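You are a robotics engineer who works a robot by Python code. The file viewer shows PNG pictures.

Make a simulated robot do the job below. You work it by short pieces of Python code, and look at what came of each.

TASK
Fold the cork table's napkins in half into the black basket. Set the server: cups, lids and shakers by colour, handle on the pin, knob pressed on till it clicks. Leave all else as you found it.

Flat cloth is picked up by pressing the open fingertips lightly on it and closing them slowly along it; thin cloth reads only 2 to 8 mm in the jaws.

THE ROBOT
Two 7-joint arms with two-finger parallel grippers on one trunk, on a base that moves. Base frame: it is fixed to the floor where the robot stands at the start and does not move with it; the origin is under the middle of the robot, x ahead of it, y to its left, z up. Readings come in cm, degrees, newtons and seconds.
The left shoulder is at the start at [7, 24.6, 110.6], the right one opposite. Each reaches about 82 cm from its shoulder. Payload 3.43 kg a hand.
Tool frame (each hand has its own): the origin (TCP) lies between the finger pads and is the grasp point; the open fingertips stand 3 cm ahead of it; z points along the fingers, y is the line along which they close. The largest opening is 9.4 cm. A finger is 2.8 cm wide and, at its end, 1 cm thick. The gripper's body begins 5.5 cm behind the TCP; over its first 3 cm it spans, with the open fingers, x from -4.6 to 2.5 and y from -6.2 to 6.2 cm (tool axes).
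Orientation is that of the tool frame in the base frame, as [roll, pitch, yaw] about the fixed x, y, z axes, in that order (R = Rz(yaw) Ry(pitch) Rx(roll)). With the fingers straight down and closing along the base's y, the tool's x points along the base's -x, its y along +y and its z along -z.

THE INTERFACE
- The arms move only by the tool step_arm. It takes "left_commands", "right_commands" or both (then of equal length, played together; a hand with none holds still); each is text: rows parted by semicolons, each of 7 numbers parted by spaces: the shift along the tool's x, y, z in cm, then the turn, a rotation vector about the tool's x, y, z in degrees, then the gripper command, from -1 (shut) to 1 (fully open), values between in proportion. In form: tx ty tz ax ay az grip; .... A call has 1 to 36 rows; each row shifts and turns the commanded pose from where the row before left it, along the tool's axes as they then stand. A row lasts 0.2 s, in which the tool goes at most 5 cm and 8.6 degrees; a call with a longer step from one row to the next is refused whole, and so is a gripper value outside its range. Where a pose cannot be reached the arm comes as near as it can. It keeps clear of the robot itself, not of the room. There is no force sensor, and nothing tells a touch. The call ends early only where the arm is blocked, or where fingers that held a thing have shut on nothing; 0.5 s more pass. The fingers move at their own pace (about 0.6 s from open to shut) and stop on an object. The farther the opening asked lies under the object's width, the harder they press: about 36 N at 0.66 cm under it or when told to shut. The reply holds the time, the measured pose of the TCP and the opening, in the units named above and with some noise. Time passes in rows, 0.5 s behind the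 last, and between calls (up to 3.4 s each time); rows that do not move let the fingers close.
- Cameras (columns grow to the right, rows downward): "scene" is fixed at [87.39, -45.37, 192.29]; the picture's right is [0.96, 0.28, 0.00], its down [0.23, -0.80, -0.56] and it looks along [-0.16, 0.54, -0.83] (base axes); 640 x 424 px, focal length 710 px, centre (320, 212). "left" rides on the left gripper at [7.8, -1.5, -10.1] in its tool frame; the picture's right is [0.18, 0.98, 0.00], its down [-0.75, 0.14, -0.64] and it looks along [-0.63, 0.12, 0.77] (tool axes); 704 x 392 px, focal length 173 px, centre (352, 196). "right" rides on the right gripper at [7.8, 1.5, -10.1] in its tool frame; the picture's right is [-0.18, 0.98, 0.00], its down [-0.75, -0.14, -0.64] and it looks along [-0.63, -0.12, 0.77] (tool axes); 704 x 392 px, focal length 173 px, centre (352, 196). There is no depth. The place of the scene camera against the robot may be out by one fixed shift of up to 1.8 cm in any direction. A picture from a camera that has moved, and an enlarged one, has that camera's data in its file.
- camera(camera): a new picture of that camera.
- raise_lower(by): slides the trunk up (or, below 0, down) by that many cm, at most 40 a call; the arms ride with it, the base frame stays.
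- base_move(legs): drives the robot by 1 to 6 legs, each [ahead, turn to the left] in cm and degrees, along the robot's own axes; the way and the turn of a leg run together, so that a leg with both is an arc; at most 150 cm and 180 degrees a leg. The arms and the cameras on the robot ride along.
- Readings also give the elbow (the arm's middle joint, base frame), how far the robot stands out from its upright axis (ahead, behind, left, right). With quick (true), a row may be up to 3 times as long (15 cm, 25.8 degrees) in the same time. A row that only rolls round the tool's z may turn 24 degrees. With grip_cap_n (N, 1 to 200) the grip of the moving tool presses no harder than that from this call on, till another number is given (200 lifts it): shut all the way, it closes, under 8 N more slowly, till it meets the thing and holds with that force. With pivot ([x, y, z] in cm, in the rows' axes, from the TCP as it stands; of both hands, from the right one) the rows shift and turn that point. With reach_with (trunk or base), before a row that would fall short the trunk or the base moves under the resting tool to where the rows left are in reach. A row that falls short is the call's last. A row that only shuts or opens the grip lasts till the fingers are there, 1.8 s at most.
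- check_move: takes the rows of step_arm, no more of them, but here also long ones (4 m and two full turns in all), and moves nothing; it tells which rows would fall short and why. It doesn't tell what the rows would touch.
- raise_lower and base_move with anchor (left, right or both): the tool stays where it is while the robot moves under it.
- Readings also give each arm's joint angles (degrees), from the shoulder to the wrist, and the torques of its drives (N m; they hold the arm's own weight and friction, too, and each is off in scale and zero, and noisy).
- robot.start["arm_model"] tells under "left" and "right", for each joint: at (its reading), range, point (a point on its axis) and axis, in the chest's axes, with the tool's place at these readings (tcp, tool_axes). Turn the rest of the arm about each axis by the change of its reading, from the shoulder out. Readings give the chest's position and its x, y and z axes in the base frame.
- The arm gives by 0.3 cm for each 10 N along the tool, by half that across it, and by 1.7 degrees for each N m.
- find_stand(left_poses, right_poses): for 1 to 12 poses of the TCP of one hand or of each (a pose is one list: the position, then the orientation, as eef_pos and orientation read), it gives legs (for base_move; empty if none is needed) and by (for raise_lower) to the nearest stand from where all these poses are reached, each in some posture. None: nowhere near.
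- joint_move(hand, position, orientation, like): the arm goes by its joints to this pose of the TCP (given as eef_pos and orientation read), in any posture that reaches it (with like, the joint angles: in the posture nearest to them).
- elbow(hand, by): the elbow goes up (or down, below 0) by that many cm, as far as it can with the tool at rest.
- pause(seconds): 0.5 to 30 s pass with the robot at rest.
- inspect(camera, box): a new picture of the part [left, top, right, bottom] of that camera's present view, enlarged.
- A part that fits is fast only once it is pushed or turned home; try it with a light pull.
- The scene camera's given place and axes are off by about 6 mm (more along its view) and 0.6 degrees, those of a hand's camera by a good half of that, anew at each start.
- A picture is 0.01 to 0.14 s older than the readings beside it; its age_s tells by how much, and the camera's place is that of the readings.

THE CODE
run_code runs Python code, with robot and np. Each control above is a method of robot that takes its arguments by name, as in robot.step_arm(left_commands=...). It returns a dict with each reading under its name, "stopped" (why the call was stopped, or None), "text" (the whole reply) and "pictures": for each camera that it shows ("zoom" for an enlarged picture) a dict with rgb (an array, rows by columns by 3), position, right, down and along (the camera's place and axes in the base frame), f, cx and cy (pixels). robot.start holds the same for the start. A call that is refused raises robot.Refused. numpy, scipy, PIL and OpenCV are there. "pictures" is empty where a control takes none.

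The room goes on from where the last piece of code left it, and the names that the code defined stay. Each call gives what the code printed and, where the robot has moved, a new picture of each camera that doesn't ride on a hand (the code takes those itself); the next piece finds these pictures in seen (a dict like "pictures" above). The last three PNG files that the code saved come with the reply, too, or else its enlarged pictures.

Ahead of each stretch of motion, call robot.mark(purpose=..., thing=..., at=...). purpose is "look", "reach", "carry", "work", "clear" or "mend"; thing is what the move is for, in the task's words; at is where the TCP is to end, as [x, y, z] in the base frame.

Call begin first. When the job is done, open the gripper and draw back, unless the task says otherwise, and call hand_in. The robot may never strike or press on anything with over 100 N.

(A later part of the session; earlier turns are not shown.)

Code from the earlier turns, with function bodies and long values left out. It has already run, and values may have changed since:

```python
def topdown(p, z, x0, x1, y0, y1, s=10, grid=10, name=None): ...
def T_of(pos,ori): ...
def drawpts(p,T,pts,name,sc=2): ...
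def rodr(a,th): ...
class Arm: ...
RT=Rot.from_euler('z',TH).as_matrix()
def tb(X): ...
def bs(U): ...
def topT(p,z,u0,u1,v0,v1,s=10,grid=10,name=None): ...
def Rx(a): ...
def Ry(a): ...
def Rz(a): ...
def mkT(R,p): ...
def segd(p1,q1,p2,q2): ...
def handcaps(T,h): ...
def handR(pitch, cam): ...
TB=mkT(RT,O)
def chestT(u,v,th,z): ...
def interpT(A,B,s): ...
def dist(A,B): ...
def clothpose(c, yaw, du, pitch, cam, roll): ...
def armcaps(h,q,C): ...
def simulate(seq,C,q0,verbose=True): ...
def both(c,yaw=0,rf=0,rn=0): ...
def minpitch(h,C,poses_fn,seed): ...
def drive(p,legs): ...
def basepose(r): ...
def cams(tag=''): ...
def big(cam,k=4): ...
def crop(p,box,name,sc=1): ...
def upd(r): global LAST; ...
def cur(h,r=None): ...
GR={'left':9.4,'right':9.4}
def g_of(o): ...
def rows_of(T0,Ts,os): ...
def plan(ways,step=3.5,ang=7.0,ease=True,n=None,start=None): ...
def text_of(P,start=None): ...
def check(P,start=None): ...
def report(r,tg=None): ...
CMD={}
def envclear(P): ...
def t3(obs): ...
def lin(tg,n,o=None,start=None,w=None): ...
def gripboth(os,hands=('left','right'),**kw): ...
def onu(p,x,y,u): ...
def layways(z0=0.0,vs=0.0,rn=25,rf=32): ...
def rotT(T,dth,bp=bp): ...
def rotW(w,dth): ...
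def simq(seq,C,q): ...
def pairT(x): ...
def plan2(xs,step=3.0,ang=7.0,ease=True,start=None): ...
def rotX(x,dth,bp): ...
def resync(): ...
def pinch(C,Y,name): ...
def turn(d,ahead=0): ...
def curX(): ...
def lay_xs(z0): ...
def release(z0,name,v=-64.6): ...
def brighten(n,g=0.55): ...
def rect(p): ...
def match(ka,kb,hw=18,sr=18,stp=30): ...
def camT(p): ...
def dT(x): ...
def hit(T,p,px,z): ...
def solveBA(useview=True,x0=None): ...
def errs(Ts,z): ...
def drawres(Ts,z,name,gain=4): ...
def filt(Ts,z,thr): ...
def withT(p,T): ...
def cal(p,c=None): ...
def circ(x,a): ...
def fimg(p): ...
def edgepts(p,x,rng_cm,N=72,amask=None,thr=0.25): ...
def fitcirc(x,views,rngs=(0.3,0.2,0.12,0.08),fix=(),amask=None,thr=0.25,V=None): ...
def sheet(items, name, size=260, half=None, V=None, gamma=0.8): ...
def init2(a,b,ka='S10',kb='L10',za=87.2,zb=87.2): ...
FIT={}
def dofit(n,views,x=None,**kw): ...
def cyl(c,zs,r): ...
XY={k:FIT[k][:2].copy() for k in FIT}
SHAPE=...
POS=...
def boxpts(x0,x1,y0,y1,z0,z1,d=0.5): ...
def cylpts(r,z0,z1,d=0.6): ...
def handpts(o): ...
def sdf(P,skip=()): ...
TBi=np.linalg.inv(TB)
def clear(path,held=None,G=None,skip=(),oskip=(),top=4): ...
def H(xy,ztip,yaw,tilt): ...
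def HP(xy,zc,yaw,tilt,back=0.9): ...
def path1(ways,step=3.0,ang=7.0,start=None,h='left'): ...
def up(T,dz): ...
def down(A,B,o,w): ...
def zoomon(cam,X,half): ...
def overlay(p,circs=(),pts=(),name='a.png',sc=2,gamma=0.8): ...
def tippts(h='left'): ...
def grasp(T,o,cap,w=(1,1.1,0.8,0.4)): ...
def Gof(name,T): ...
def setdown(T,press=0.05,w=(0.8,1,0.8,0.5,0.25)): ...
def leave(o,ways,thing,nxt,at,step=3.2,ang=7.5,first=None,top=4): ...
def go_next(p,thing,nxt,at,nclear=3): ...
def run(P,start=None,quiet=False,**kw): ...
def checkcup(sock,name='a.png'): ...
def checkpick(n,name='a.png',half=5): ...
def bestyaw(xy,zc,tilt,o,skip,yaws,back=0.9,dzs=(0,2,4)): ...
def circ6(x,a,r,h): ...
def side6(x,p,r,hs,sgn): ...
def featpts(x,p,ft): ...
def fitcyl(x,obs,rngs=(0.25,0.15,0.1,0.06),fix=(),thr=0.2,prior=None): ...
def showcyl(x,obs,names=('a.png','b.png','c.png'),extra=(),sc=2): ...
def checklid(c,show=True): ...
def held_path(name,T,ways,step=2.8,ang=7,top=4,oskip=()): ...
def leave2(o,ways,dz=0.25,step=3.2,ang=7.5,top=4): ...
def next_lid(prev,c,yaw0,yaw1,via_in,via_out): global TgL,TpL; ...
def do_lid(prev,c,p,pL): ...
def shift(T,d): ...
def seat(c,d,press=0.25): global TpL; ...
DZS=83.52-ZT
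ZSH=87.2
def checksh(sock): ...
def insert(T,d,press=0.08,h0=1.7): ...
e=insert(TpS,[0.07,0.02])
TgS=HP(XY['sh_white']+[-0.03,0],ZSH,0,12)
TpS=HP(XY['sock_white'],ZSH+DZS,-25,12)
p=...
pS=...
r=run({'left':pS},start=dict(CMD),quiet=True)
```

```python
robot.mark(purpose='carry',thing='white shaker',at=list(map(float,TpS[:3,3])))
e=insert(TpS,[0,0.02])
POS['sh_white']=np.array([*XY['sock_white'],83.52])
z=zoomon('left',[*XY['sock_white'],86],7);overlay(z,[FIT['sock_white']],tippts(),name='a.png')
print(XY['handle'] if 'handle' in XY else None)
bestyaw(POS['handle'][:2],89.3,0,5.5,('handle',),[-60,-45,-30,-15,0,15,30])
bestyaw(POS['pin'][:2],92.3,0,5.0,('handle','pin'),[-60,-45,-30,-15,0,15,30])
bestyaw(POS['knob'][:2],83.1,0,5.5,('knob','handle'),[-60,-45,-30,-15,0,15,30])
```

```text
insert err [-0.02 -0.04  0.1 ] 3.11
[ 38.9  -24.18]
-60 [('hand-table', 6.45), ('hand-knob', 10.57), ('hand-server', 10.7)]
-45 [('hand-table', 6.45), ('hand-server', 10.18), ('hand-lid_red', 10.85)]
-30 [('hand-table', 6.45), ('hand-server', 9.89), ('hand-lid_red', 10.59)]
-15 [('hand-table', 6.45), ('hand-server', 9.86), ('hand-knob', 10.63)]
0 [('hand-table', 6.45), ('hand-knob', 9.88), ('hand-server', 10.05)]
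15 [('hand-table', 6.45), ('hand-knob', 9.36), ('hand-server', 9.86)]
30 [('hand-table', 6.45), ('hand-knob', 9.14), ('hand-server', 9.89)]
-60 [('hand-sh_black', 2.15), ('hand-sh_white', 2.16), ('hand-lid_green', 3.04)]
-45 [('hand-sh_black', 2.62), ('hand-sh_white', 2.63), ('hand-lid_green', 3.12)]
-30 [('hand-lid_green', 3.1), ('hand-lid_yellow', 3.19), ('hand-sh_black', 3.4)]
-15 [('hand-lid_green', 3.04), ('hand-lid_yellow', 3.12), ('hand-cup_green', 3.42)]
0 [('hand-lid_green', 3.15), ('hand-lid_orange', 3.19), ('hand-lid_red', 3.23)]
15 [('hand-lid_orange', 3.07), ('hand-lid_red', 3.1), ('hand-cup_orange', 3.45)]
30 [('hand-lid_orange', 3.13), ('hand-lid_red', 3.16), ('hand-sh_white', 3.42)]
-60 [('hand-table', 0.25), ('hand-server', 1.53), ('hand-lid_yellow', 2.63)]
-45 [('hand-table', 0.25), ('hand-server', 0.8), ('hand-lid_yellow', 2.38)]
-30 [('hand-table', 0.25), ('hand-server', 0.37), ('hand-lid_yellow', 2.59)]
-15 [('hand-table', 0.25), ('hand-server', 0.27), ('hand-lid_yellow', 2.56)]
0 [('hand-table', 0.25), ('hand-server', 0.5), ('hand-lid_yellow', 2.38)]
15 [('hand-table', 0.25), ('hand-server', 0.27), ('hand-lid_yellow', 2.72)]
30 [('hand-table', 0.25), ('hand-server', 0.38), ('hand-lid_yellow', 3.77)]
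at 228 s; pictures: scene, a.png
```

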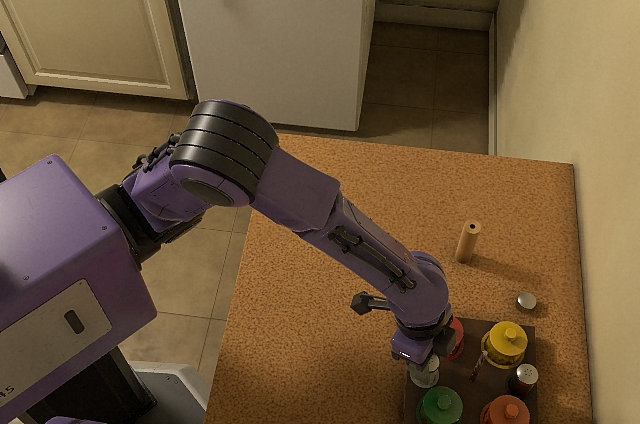

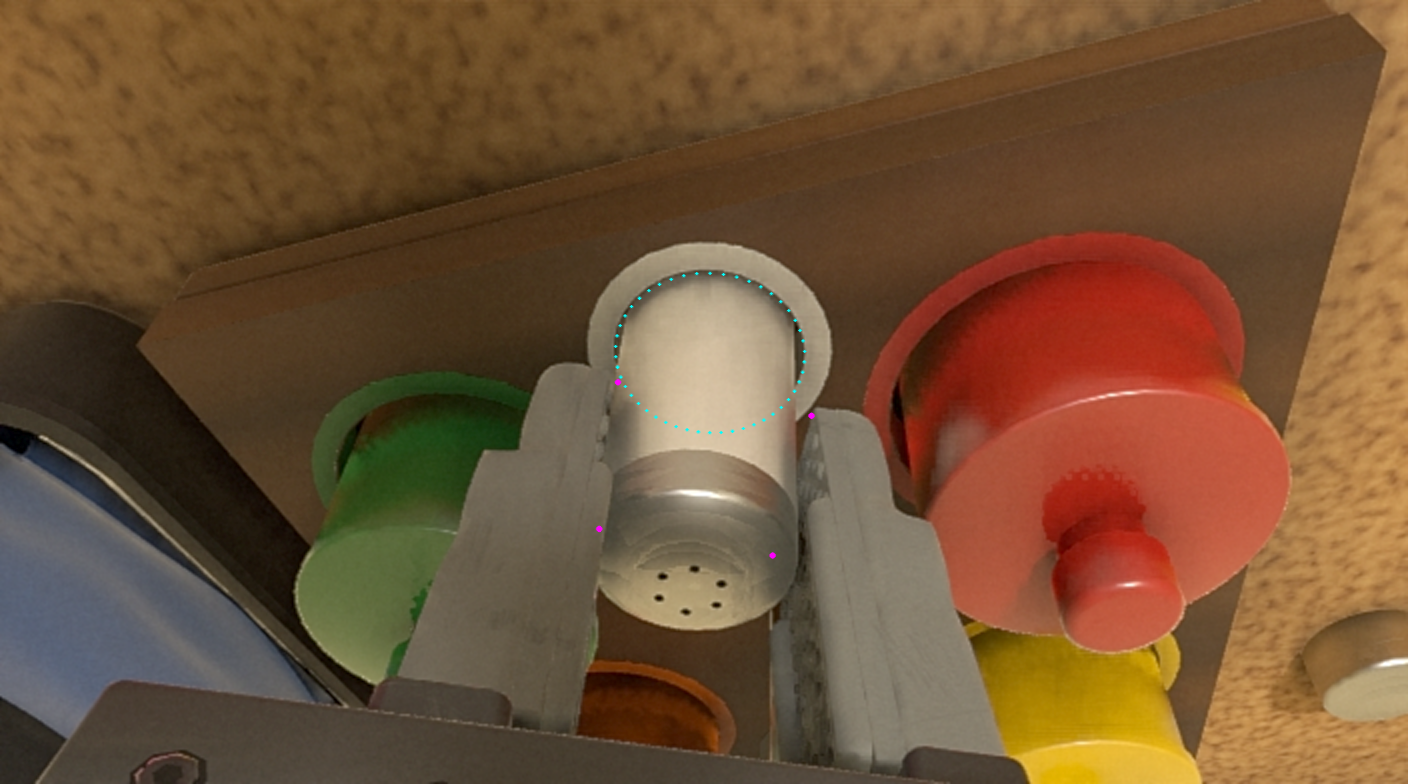

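```python
ZH=89.2
Th=HP(POS['handle'][:2],ZH,0,0)
p=leave2(3.9,[(up(CMD['left'],3.8),3.9),(HP([34.5,-40],95.5,-17,8),4.6),(HP([38.2,-28],96.5,-3,2),5.2),(up(Th,5.2),5.2)],dz=0.05)
print(check({'left':p},dict(CMD)))
for T,o in p: print(np.round(tb(T[:3,3]),1),round(o,1))
```

```text
leave 12 rows [('hand-sh_white', (0.33, 0)), ('hand-lid_red', (0.66, 0)), ('hand-cup_red', (0.98, 0)), ('hand-lid_green', (1.01, 0))]
13 rows
every row is in reach
None
[ 32.8 -47.9  90.8] 3.9
[ 32.8 -47.9  92. ] 3.9
[ 32.8 -47.9  94.3] 3.9
[ 33.1 -46.   96.1] 4.2
[ 33.6 -43.3  97. ] 4.4
[ 34.1 -40.5  97.5] 4.6
[ 34.8 -37.7  97.9] 4.7
[ 35.8 -35.   98.2] 4.8
[ 36.8 -32.3  98.4] 5.0
[ 37.7 -29.5  98.6] 5.1
[ 38.4 -26.8  98.3] 5.2
[ 38.8 -25.   97.1] 5.2
[ 38.9 -24.2  96.5] 5.2
at 228 s; pictures: scene
```

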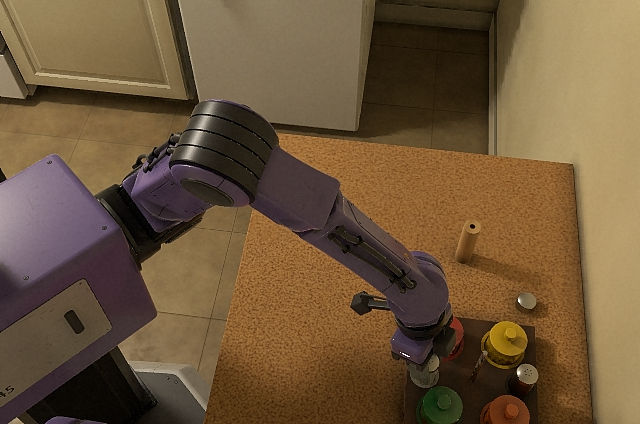

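```python
r=go_next(p,'white shaker','handle',Th)
d=checkpick('handle',name='a.png',half=5)
d2=checkpick('handle_o',name='b.png',half=5)
print(d,d2)
z=zoomon('scene',[40.5,-46,87],14);overlay(z,[FIT['sock_white']],[],name='c.png')
```

```text
at 231.8 [ 38.85 -24.17  96.5 ] [146.6, 20.6, -60.0, 91.7, 41.3, -66.1, -14.8] None
handle (array([ 38.85, -24.14,  91.94,   0.46]), 72, 0.003879108035154566) [ 38.9  -24.18  91.94   0.46]
handle_o (array([ 38.85, -24.14,  91.94,   1.4 ]), 65, 0.006828701276813216) [ 38.89 -24.18  91.94   1.4 ]
[-0.05  0.04] [-0.04  0.04]
at 232 s; pictures: scene, a.png, b.png, c.png
```

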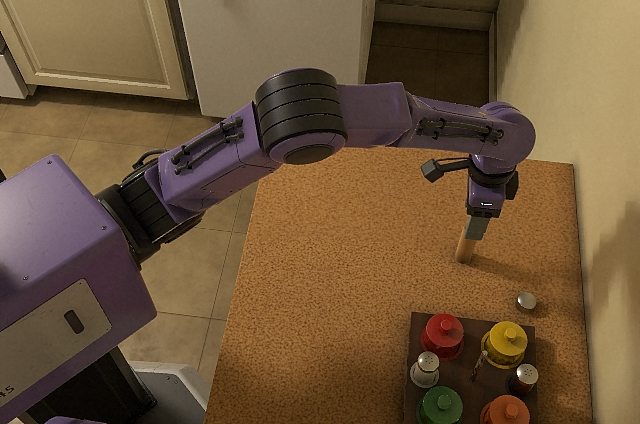

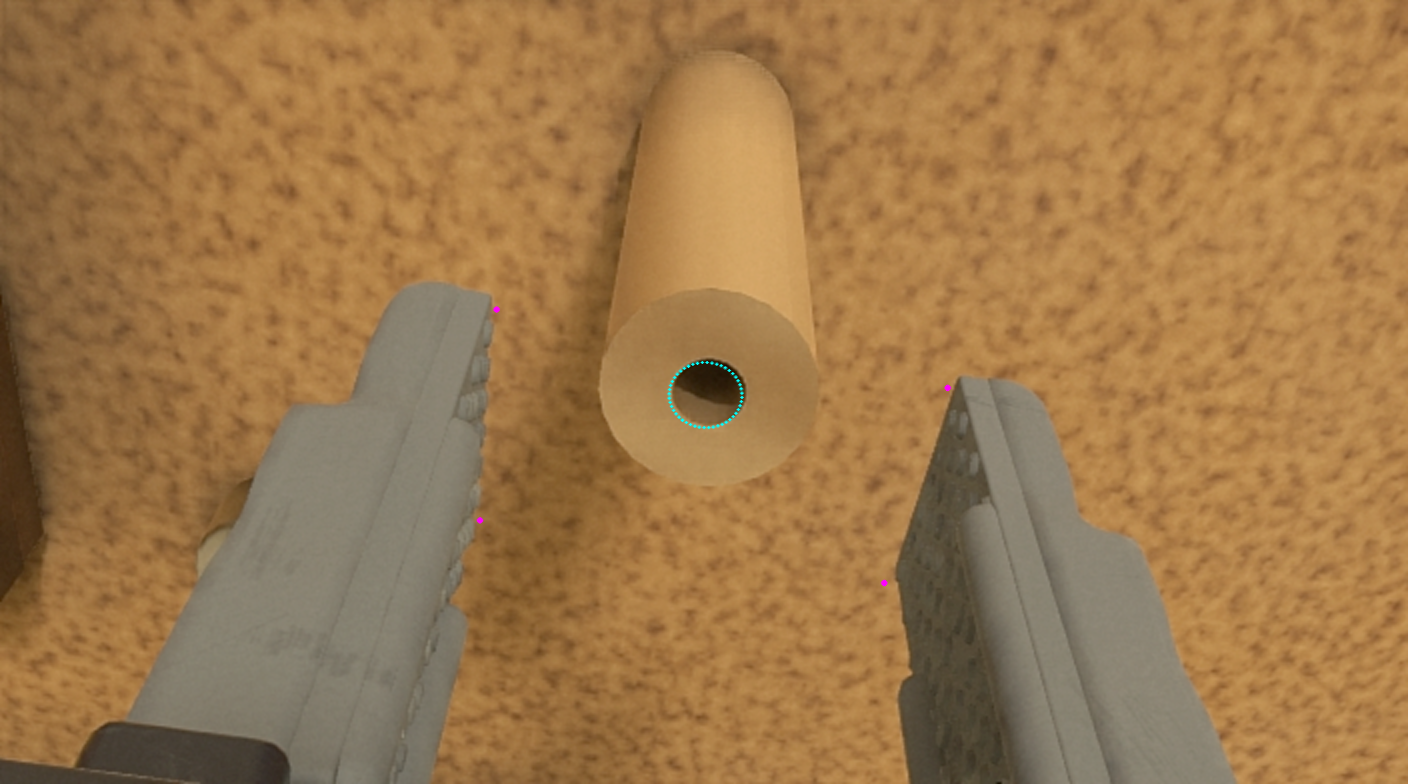

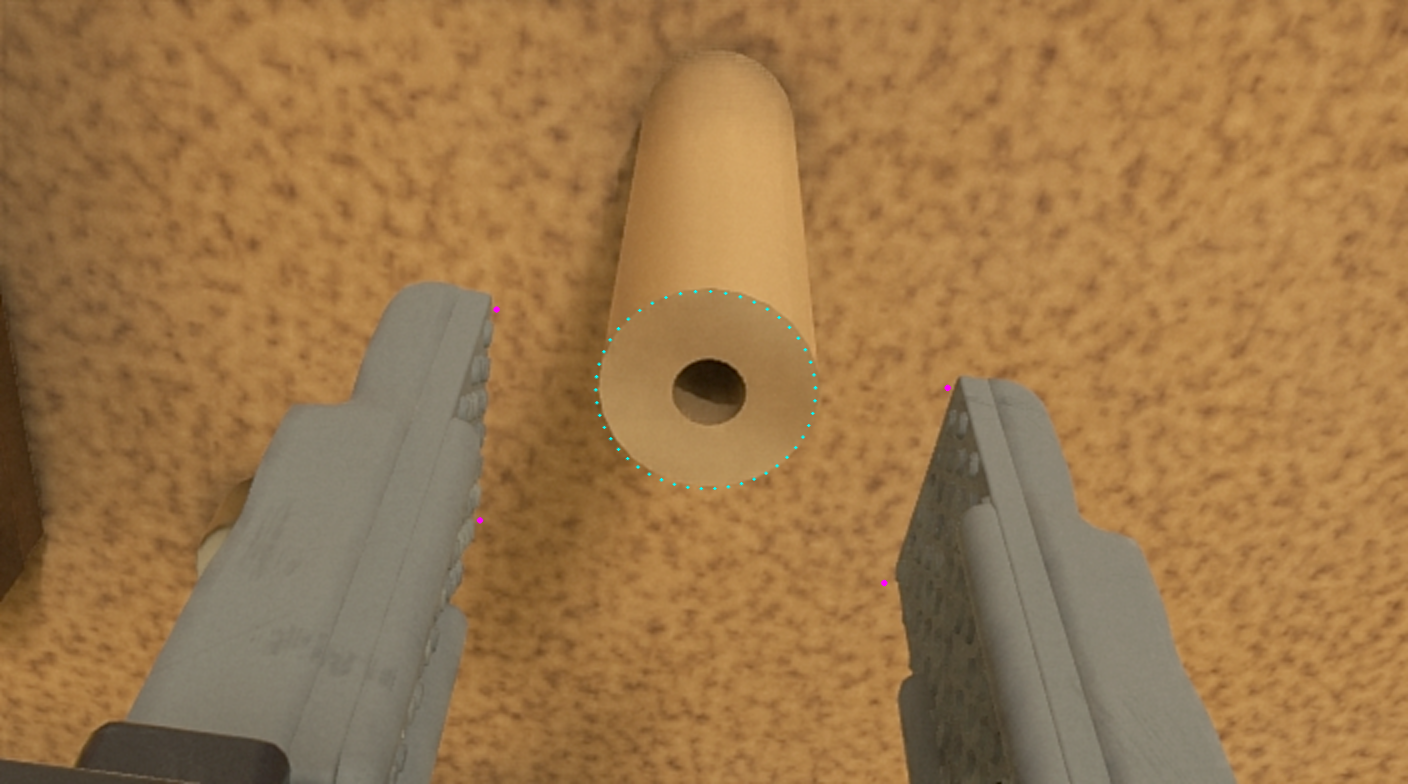

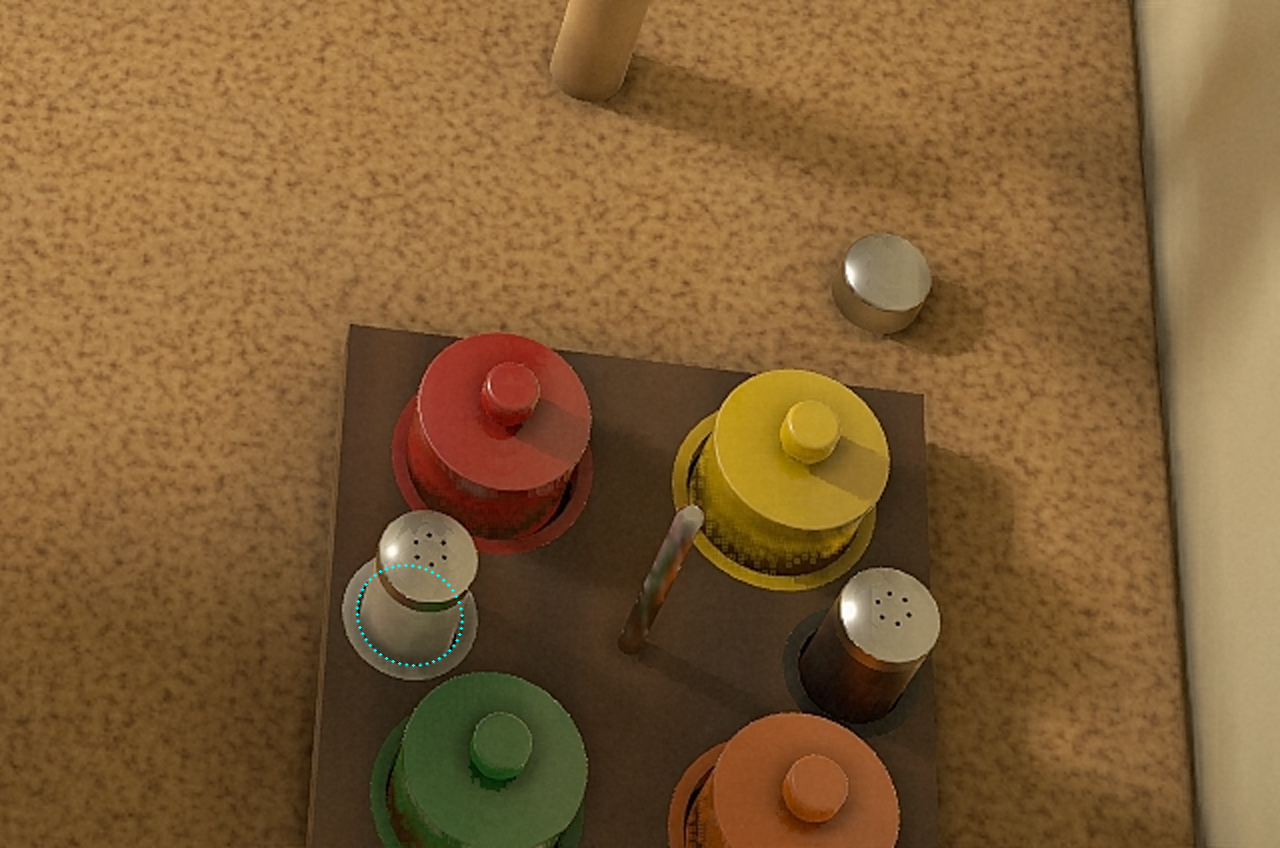

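```python
POS['handle'][:2]=[38.88,-24.15]
Th=HP(POS['handle'][:2],ZH,0,0)
TpH=HP(POS['pin'][:2],ZH+3.0,0,0)
ways=[up(Th,4),HP([39.2,-29],ZH+11,0,0),HP([39.9,-39],ZH+15.2,0,0),HP([40.4,-46.5],ZH+15.4,0,0),up(TpH,11.8)]
p=held_path('handle',Th,ways,step=2.8,top=6)
for T,o in p: print(np.round(tb(T[:3,3]),1))
check({'left':down(CMD['left'],Th,4.2,(1,1.1,0.8,0.4))+p+down(up(TpH,11.8),TpH,0,[1]*6)},dict(CMD))
robot.mark(purpose='reach',thing='handle',at=list(map(float,Th[:3,3])))
r=grasp(Th,4.2,22)
z=zoomon('left',FIT['handle'][:3],6);overlay(z,[FIT['handle_o']],tippts(),name='a.png')
zr=zoomon('right',[40.47,-48.08,93],12);overlay(zr,[FIT['pin']],[],name='b.png')
```

```text
handle 14 rows [('obj-pin', (1.23, 12)), ('hand-pin', (7.22, 13)), ('obj-lid_red', (7.23, 10)), ('hand-table', (7.42, 0)), ('obj-lid_yellow', (7.44, 10)), ('obj-sh_white', (7.49, 13))]
[ 38.9 -24.1  92.4]
[ 38.9 -24.1  94.5]
[ 38.9 -24.6  97.1]
[ 39.  -26.   99.4]
[ 39.1 -27.8 101.3]
[ 39.3 -30.  103. ]
[ 39.4 -32.3 104.4]
[ 39.6 -34.7 105.5]
[ 39.8 -37.2 106.3]
[ 40.  -39.9 106.5]
[ 40.2 -42.6 106.6]
[ 40.3 -45.3 106.7]
[ 40.4 -47.2 106.5]
[ 40.5 -48.1 106.1]
24 rows
every row is in reach
grasp: t 234.2 opening 2.72 err [-0.03  0.03  0.02] None
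at 234 s; pictures: scene, a.png, b.png
```

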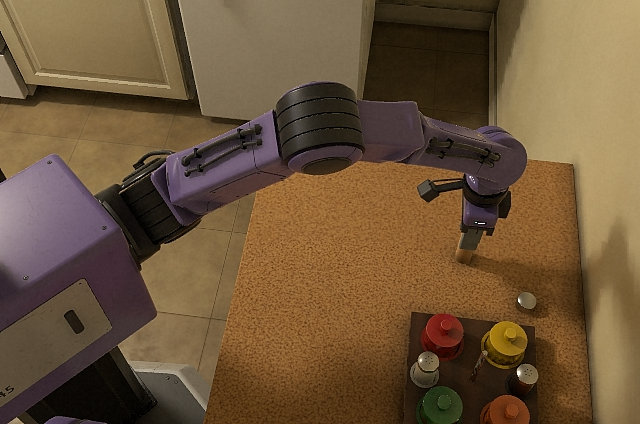

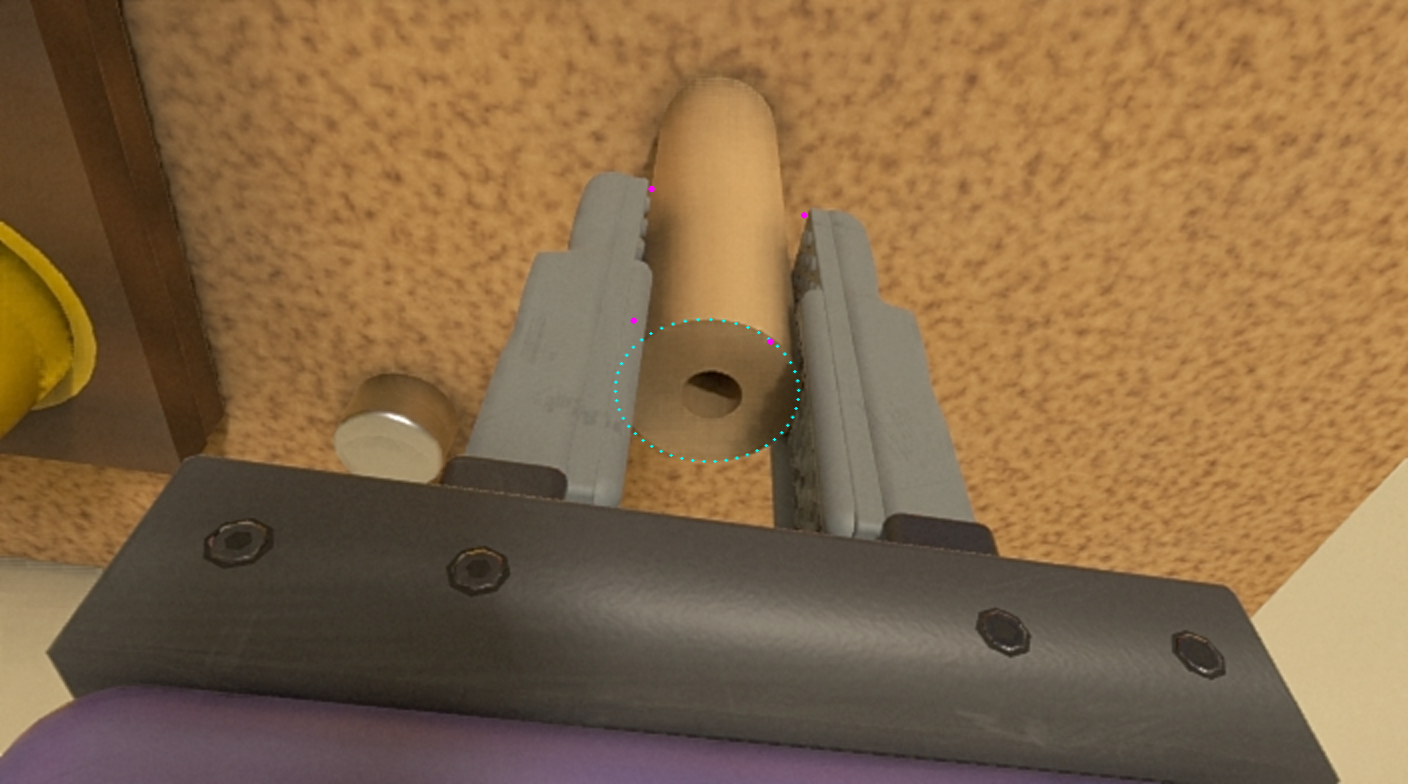

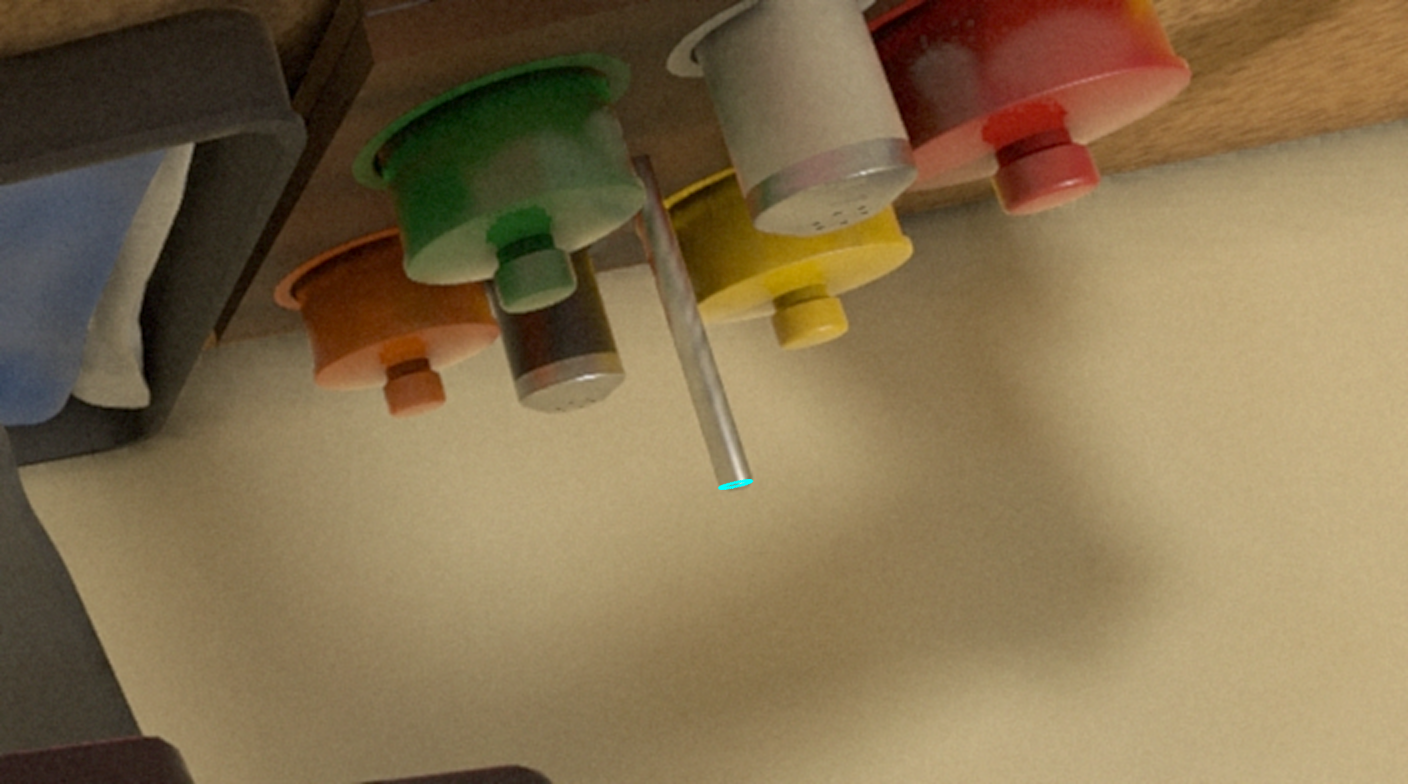

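```python
robot.mark(purpose='carry',thing='handle',at=list(map(float,TpH[:3,3])))
r=run({'left':p},start=dict(CMD),quiet=True)
print(r['time'],tb(cur('left')[:3,3]),r['left_opening'],r['left_joint angles'])
pu,pv=POS['pin'][:2]
zl=zoomon('left',[pu,pv,96],8);zr=zoomon('right',[pu,pv,97],7);zs=zoomon('scene',[pu,pv,96],7)
cs=[np.array([pu,pv,96.75,1.4]),np.array([pu,pv,106.75,1.4]),np.array([pu,pv,106.75,0.46]),FIT['pin'],np.array([pu,pv,84.95,0.4])]
overlay(zl,cs,[],name='a.png');overlay(zr,cs,[],name='b.png');overlay(zs,cs,[],name='c.png')
```

```text
237.5 [ 40.47 -48.09 106.1 ] 2.7 [144.6, -2.7, -44.4, 84.8, 52.0, -85.4, 19.0]
at 238 s; pictures: scene, a.png, b.png, c.png
```

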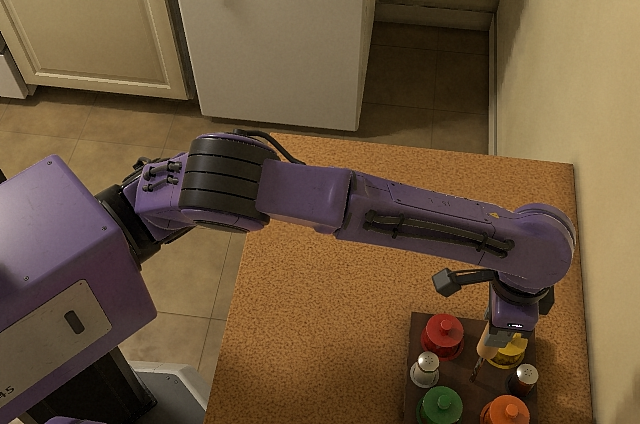

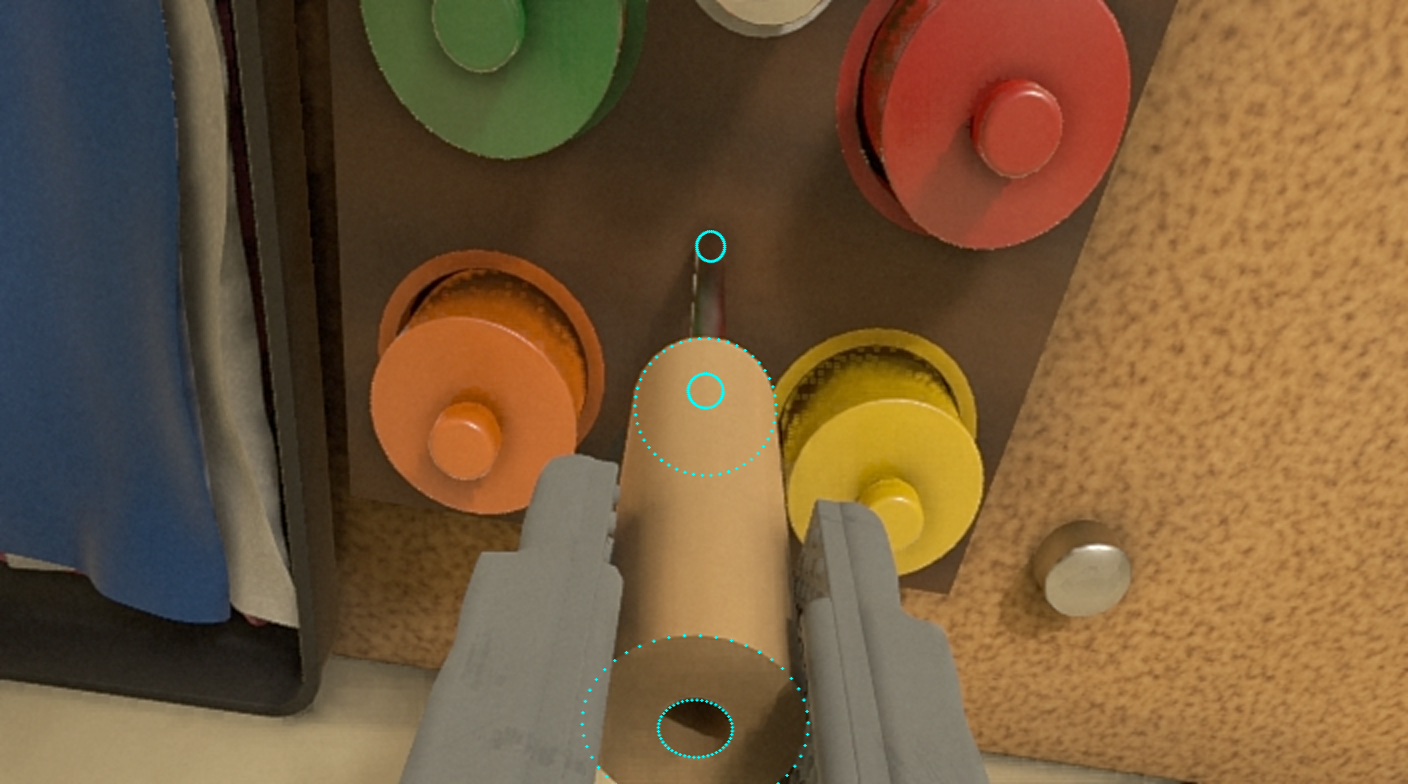

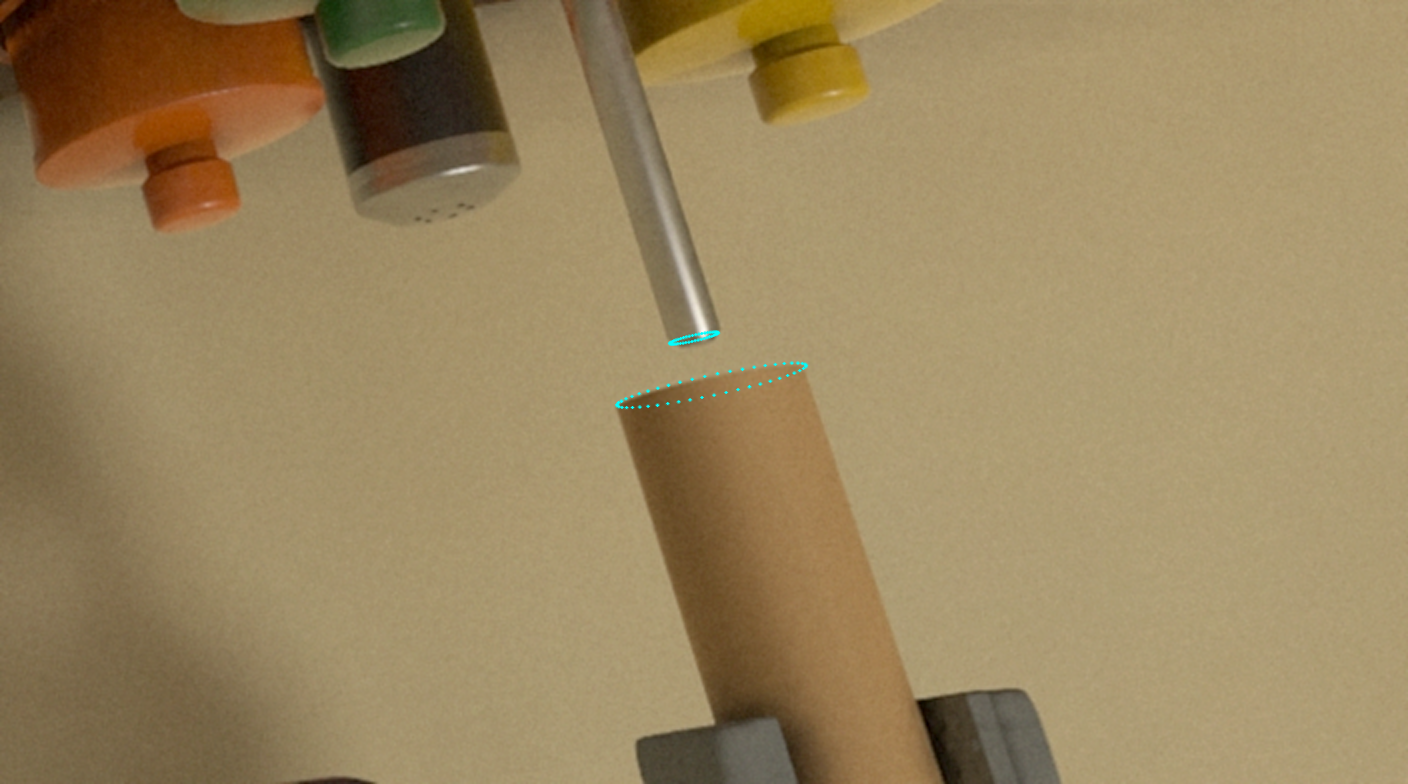

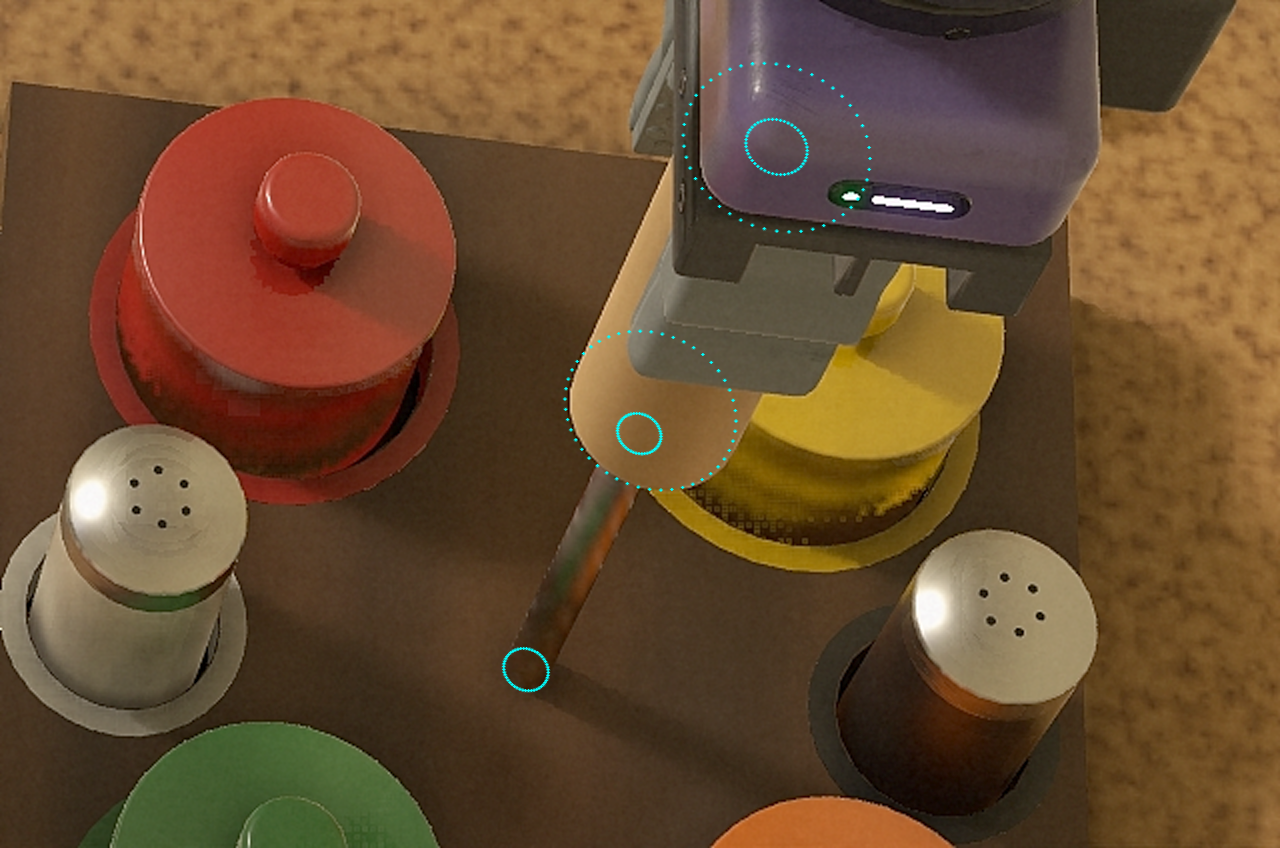

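```python
oh=[(zl,[('c',1.4,0,-70,70),('s',1.4,0.3,5,1),('s',1.4,0.3,5,-1),('c',0.46,10,0,360)]),(zr,[('c',1.4,0,-70,70),('s',1.4,0.3,4,1),('s',1.4,0.3,4,-1)]),(zs,[('c',1.4,0,-70,70),('s',1.4,0.3,6,1),('s',1.4,0.3,1.2,-1)])]
xh=fitcyl([pu,pv,96.75,0,0],oh,rngs=(0.15,0.1,0.06));print(xh)
op=[(zl,[('s',0.4,0.3,7,1),('s',0.4,0.3,7,-1)]),(zr,[('s',0.4,5,10.6,1),('s',0.4,5,10.6,-1)]),(zs,[('s',0.4,0.5,8,1),('s',0.4,0.5,8,-1)])]
xp=fitcyl([pu,pv,84.95,0,0],op,rngs=(0.15,0.1,0.06),fix=(2,3,4));print(xp)
xp2=fitcyl([pu,pv,84.95,0,0],op,rngs=(0.15,0.1,0.06),fix=(2,));print(xp2)
showcyl(xh[0],oh,sc=1)
```

```text
(array([ 40.53, -48.1 ,  96.79,  -0.04,  -0.59]), 219, 0.01)
(array([ 40.48, -48.06,  84.95,   0.  ,   0.  ]), 181, 0.012)
(array([ 40.47, -48.11,  84.95,  -0.3 ,  -0.02]), 176, 0.012)
at 238 s; pictures: a.png, b.png, c.png
```

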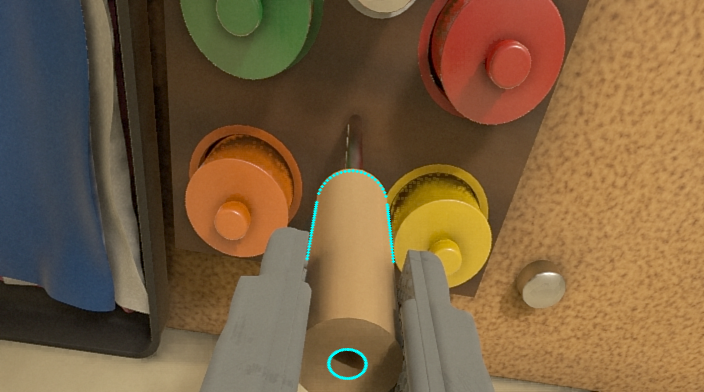

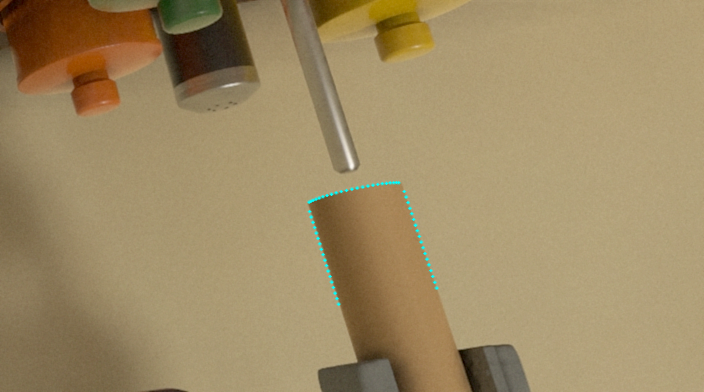

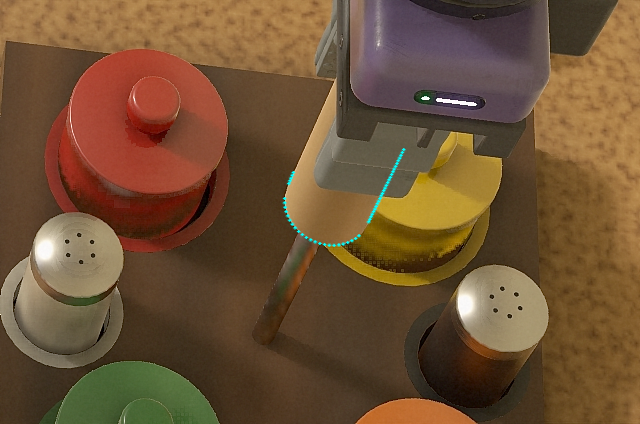

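```python
Tt_=TBi@TpH;Tt_[:3,:3]=Ry(0.5)@Tt_[:3,:3];TpH2=shift(TB@Tt_,[0.03,0.04])
print(tb(TpH2[:3,3]),(TBi@TpH2)[:3,2])
P=[(up(TpH2,h),0) for h in (11.4,10.9,10.4,9.8)]
r=run({'left':P},start=dict(CMD),quiet=True)
e=(cur('left')[:3,3]-P[-1][0][:3,3])@RT;print(e,r['left_opening'])
zr=zoomon('right',[pu,pv,97],7)
xh=fitcyl([pu,pv,94.79,0,0],[(zr,[('c',1.4,0,-70,70),('s',1.4,0.3,4,1),('s',1.4,0.3,4,-1)])],rngs=(0.4,0.2,0.1,0.06),prior=[0.1,0.1,1,1,1]);print(xh)
overlay(zr,[np.array([pu,pv,94.79,1.4])],[],name='a.png')
if abs(e[2])<0.12 and abs(xh[0][2]-94.79)<0.15:
    P=[(up(TpH2,h),0) for h in (8.8,7.3,5.6,3.9,2.4,1.2,0.4,0.0,-0.1)]
    r=run({'left':P},start=dict(CMD),quiet=True)
    e=(cur('left')[:3,3]-P[-1][0][:3,3])@RT;print(e,r['left_opening'],r['time'])
    zl=zoomon('left',[pu,pv,92],8);zr=zoomon('right',[pu,pv,90],10)
    cs=[np.array([pu,pv,84.95,1.4]),np.array([pu,pv,94.95,1.4]),FIT['pin']]
    overlay(zl,cs,[],name='b.png');overlay(zr,cs,[],name='c.png')
```

```text
[ 40.5  -48.04  94.3 ] [-0.01 -0.   -1.  ]
[-0.04  0.03  0.01] 2.7
(array([ 40.98, -47.72,  94.69,  -0.02,  -0.16]), 64, 0.009)
[-0.05 -0.    0.1 ] 2.7 240.9
at 241 s; pictures: scene, a.png, b.png, c.png
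```

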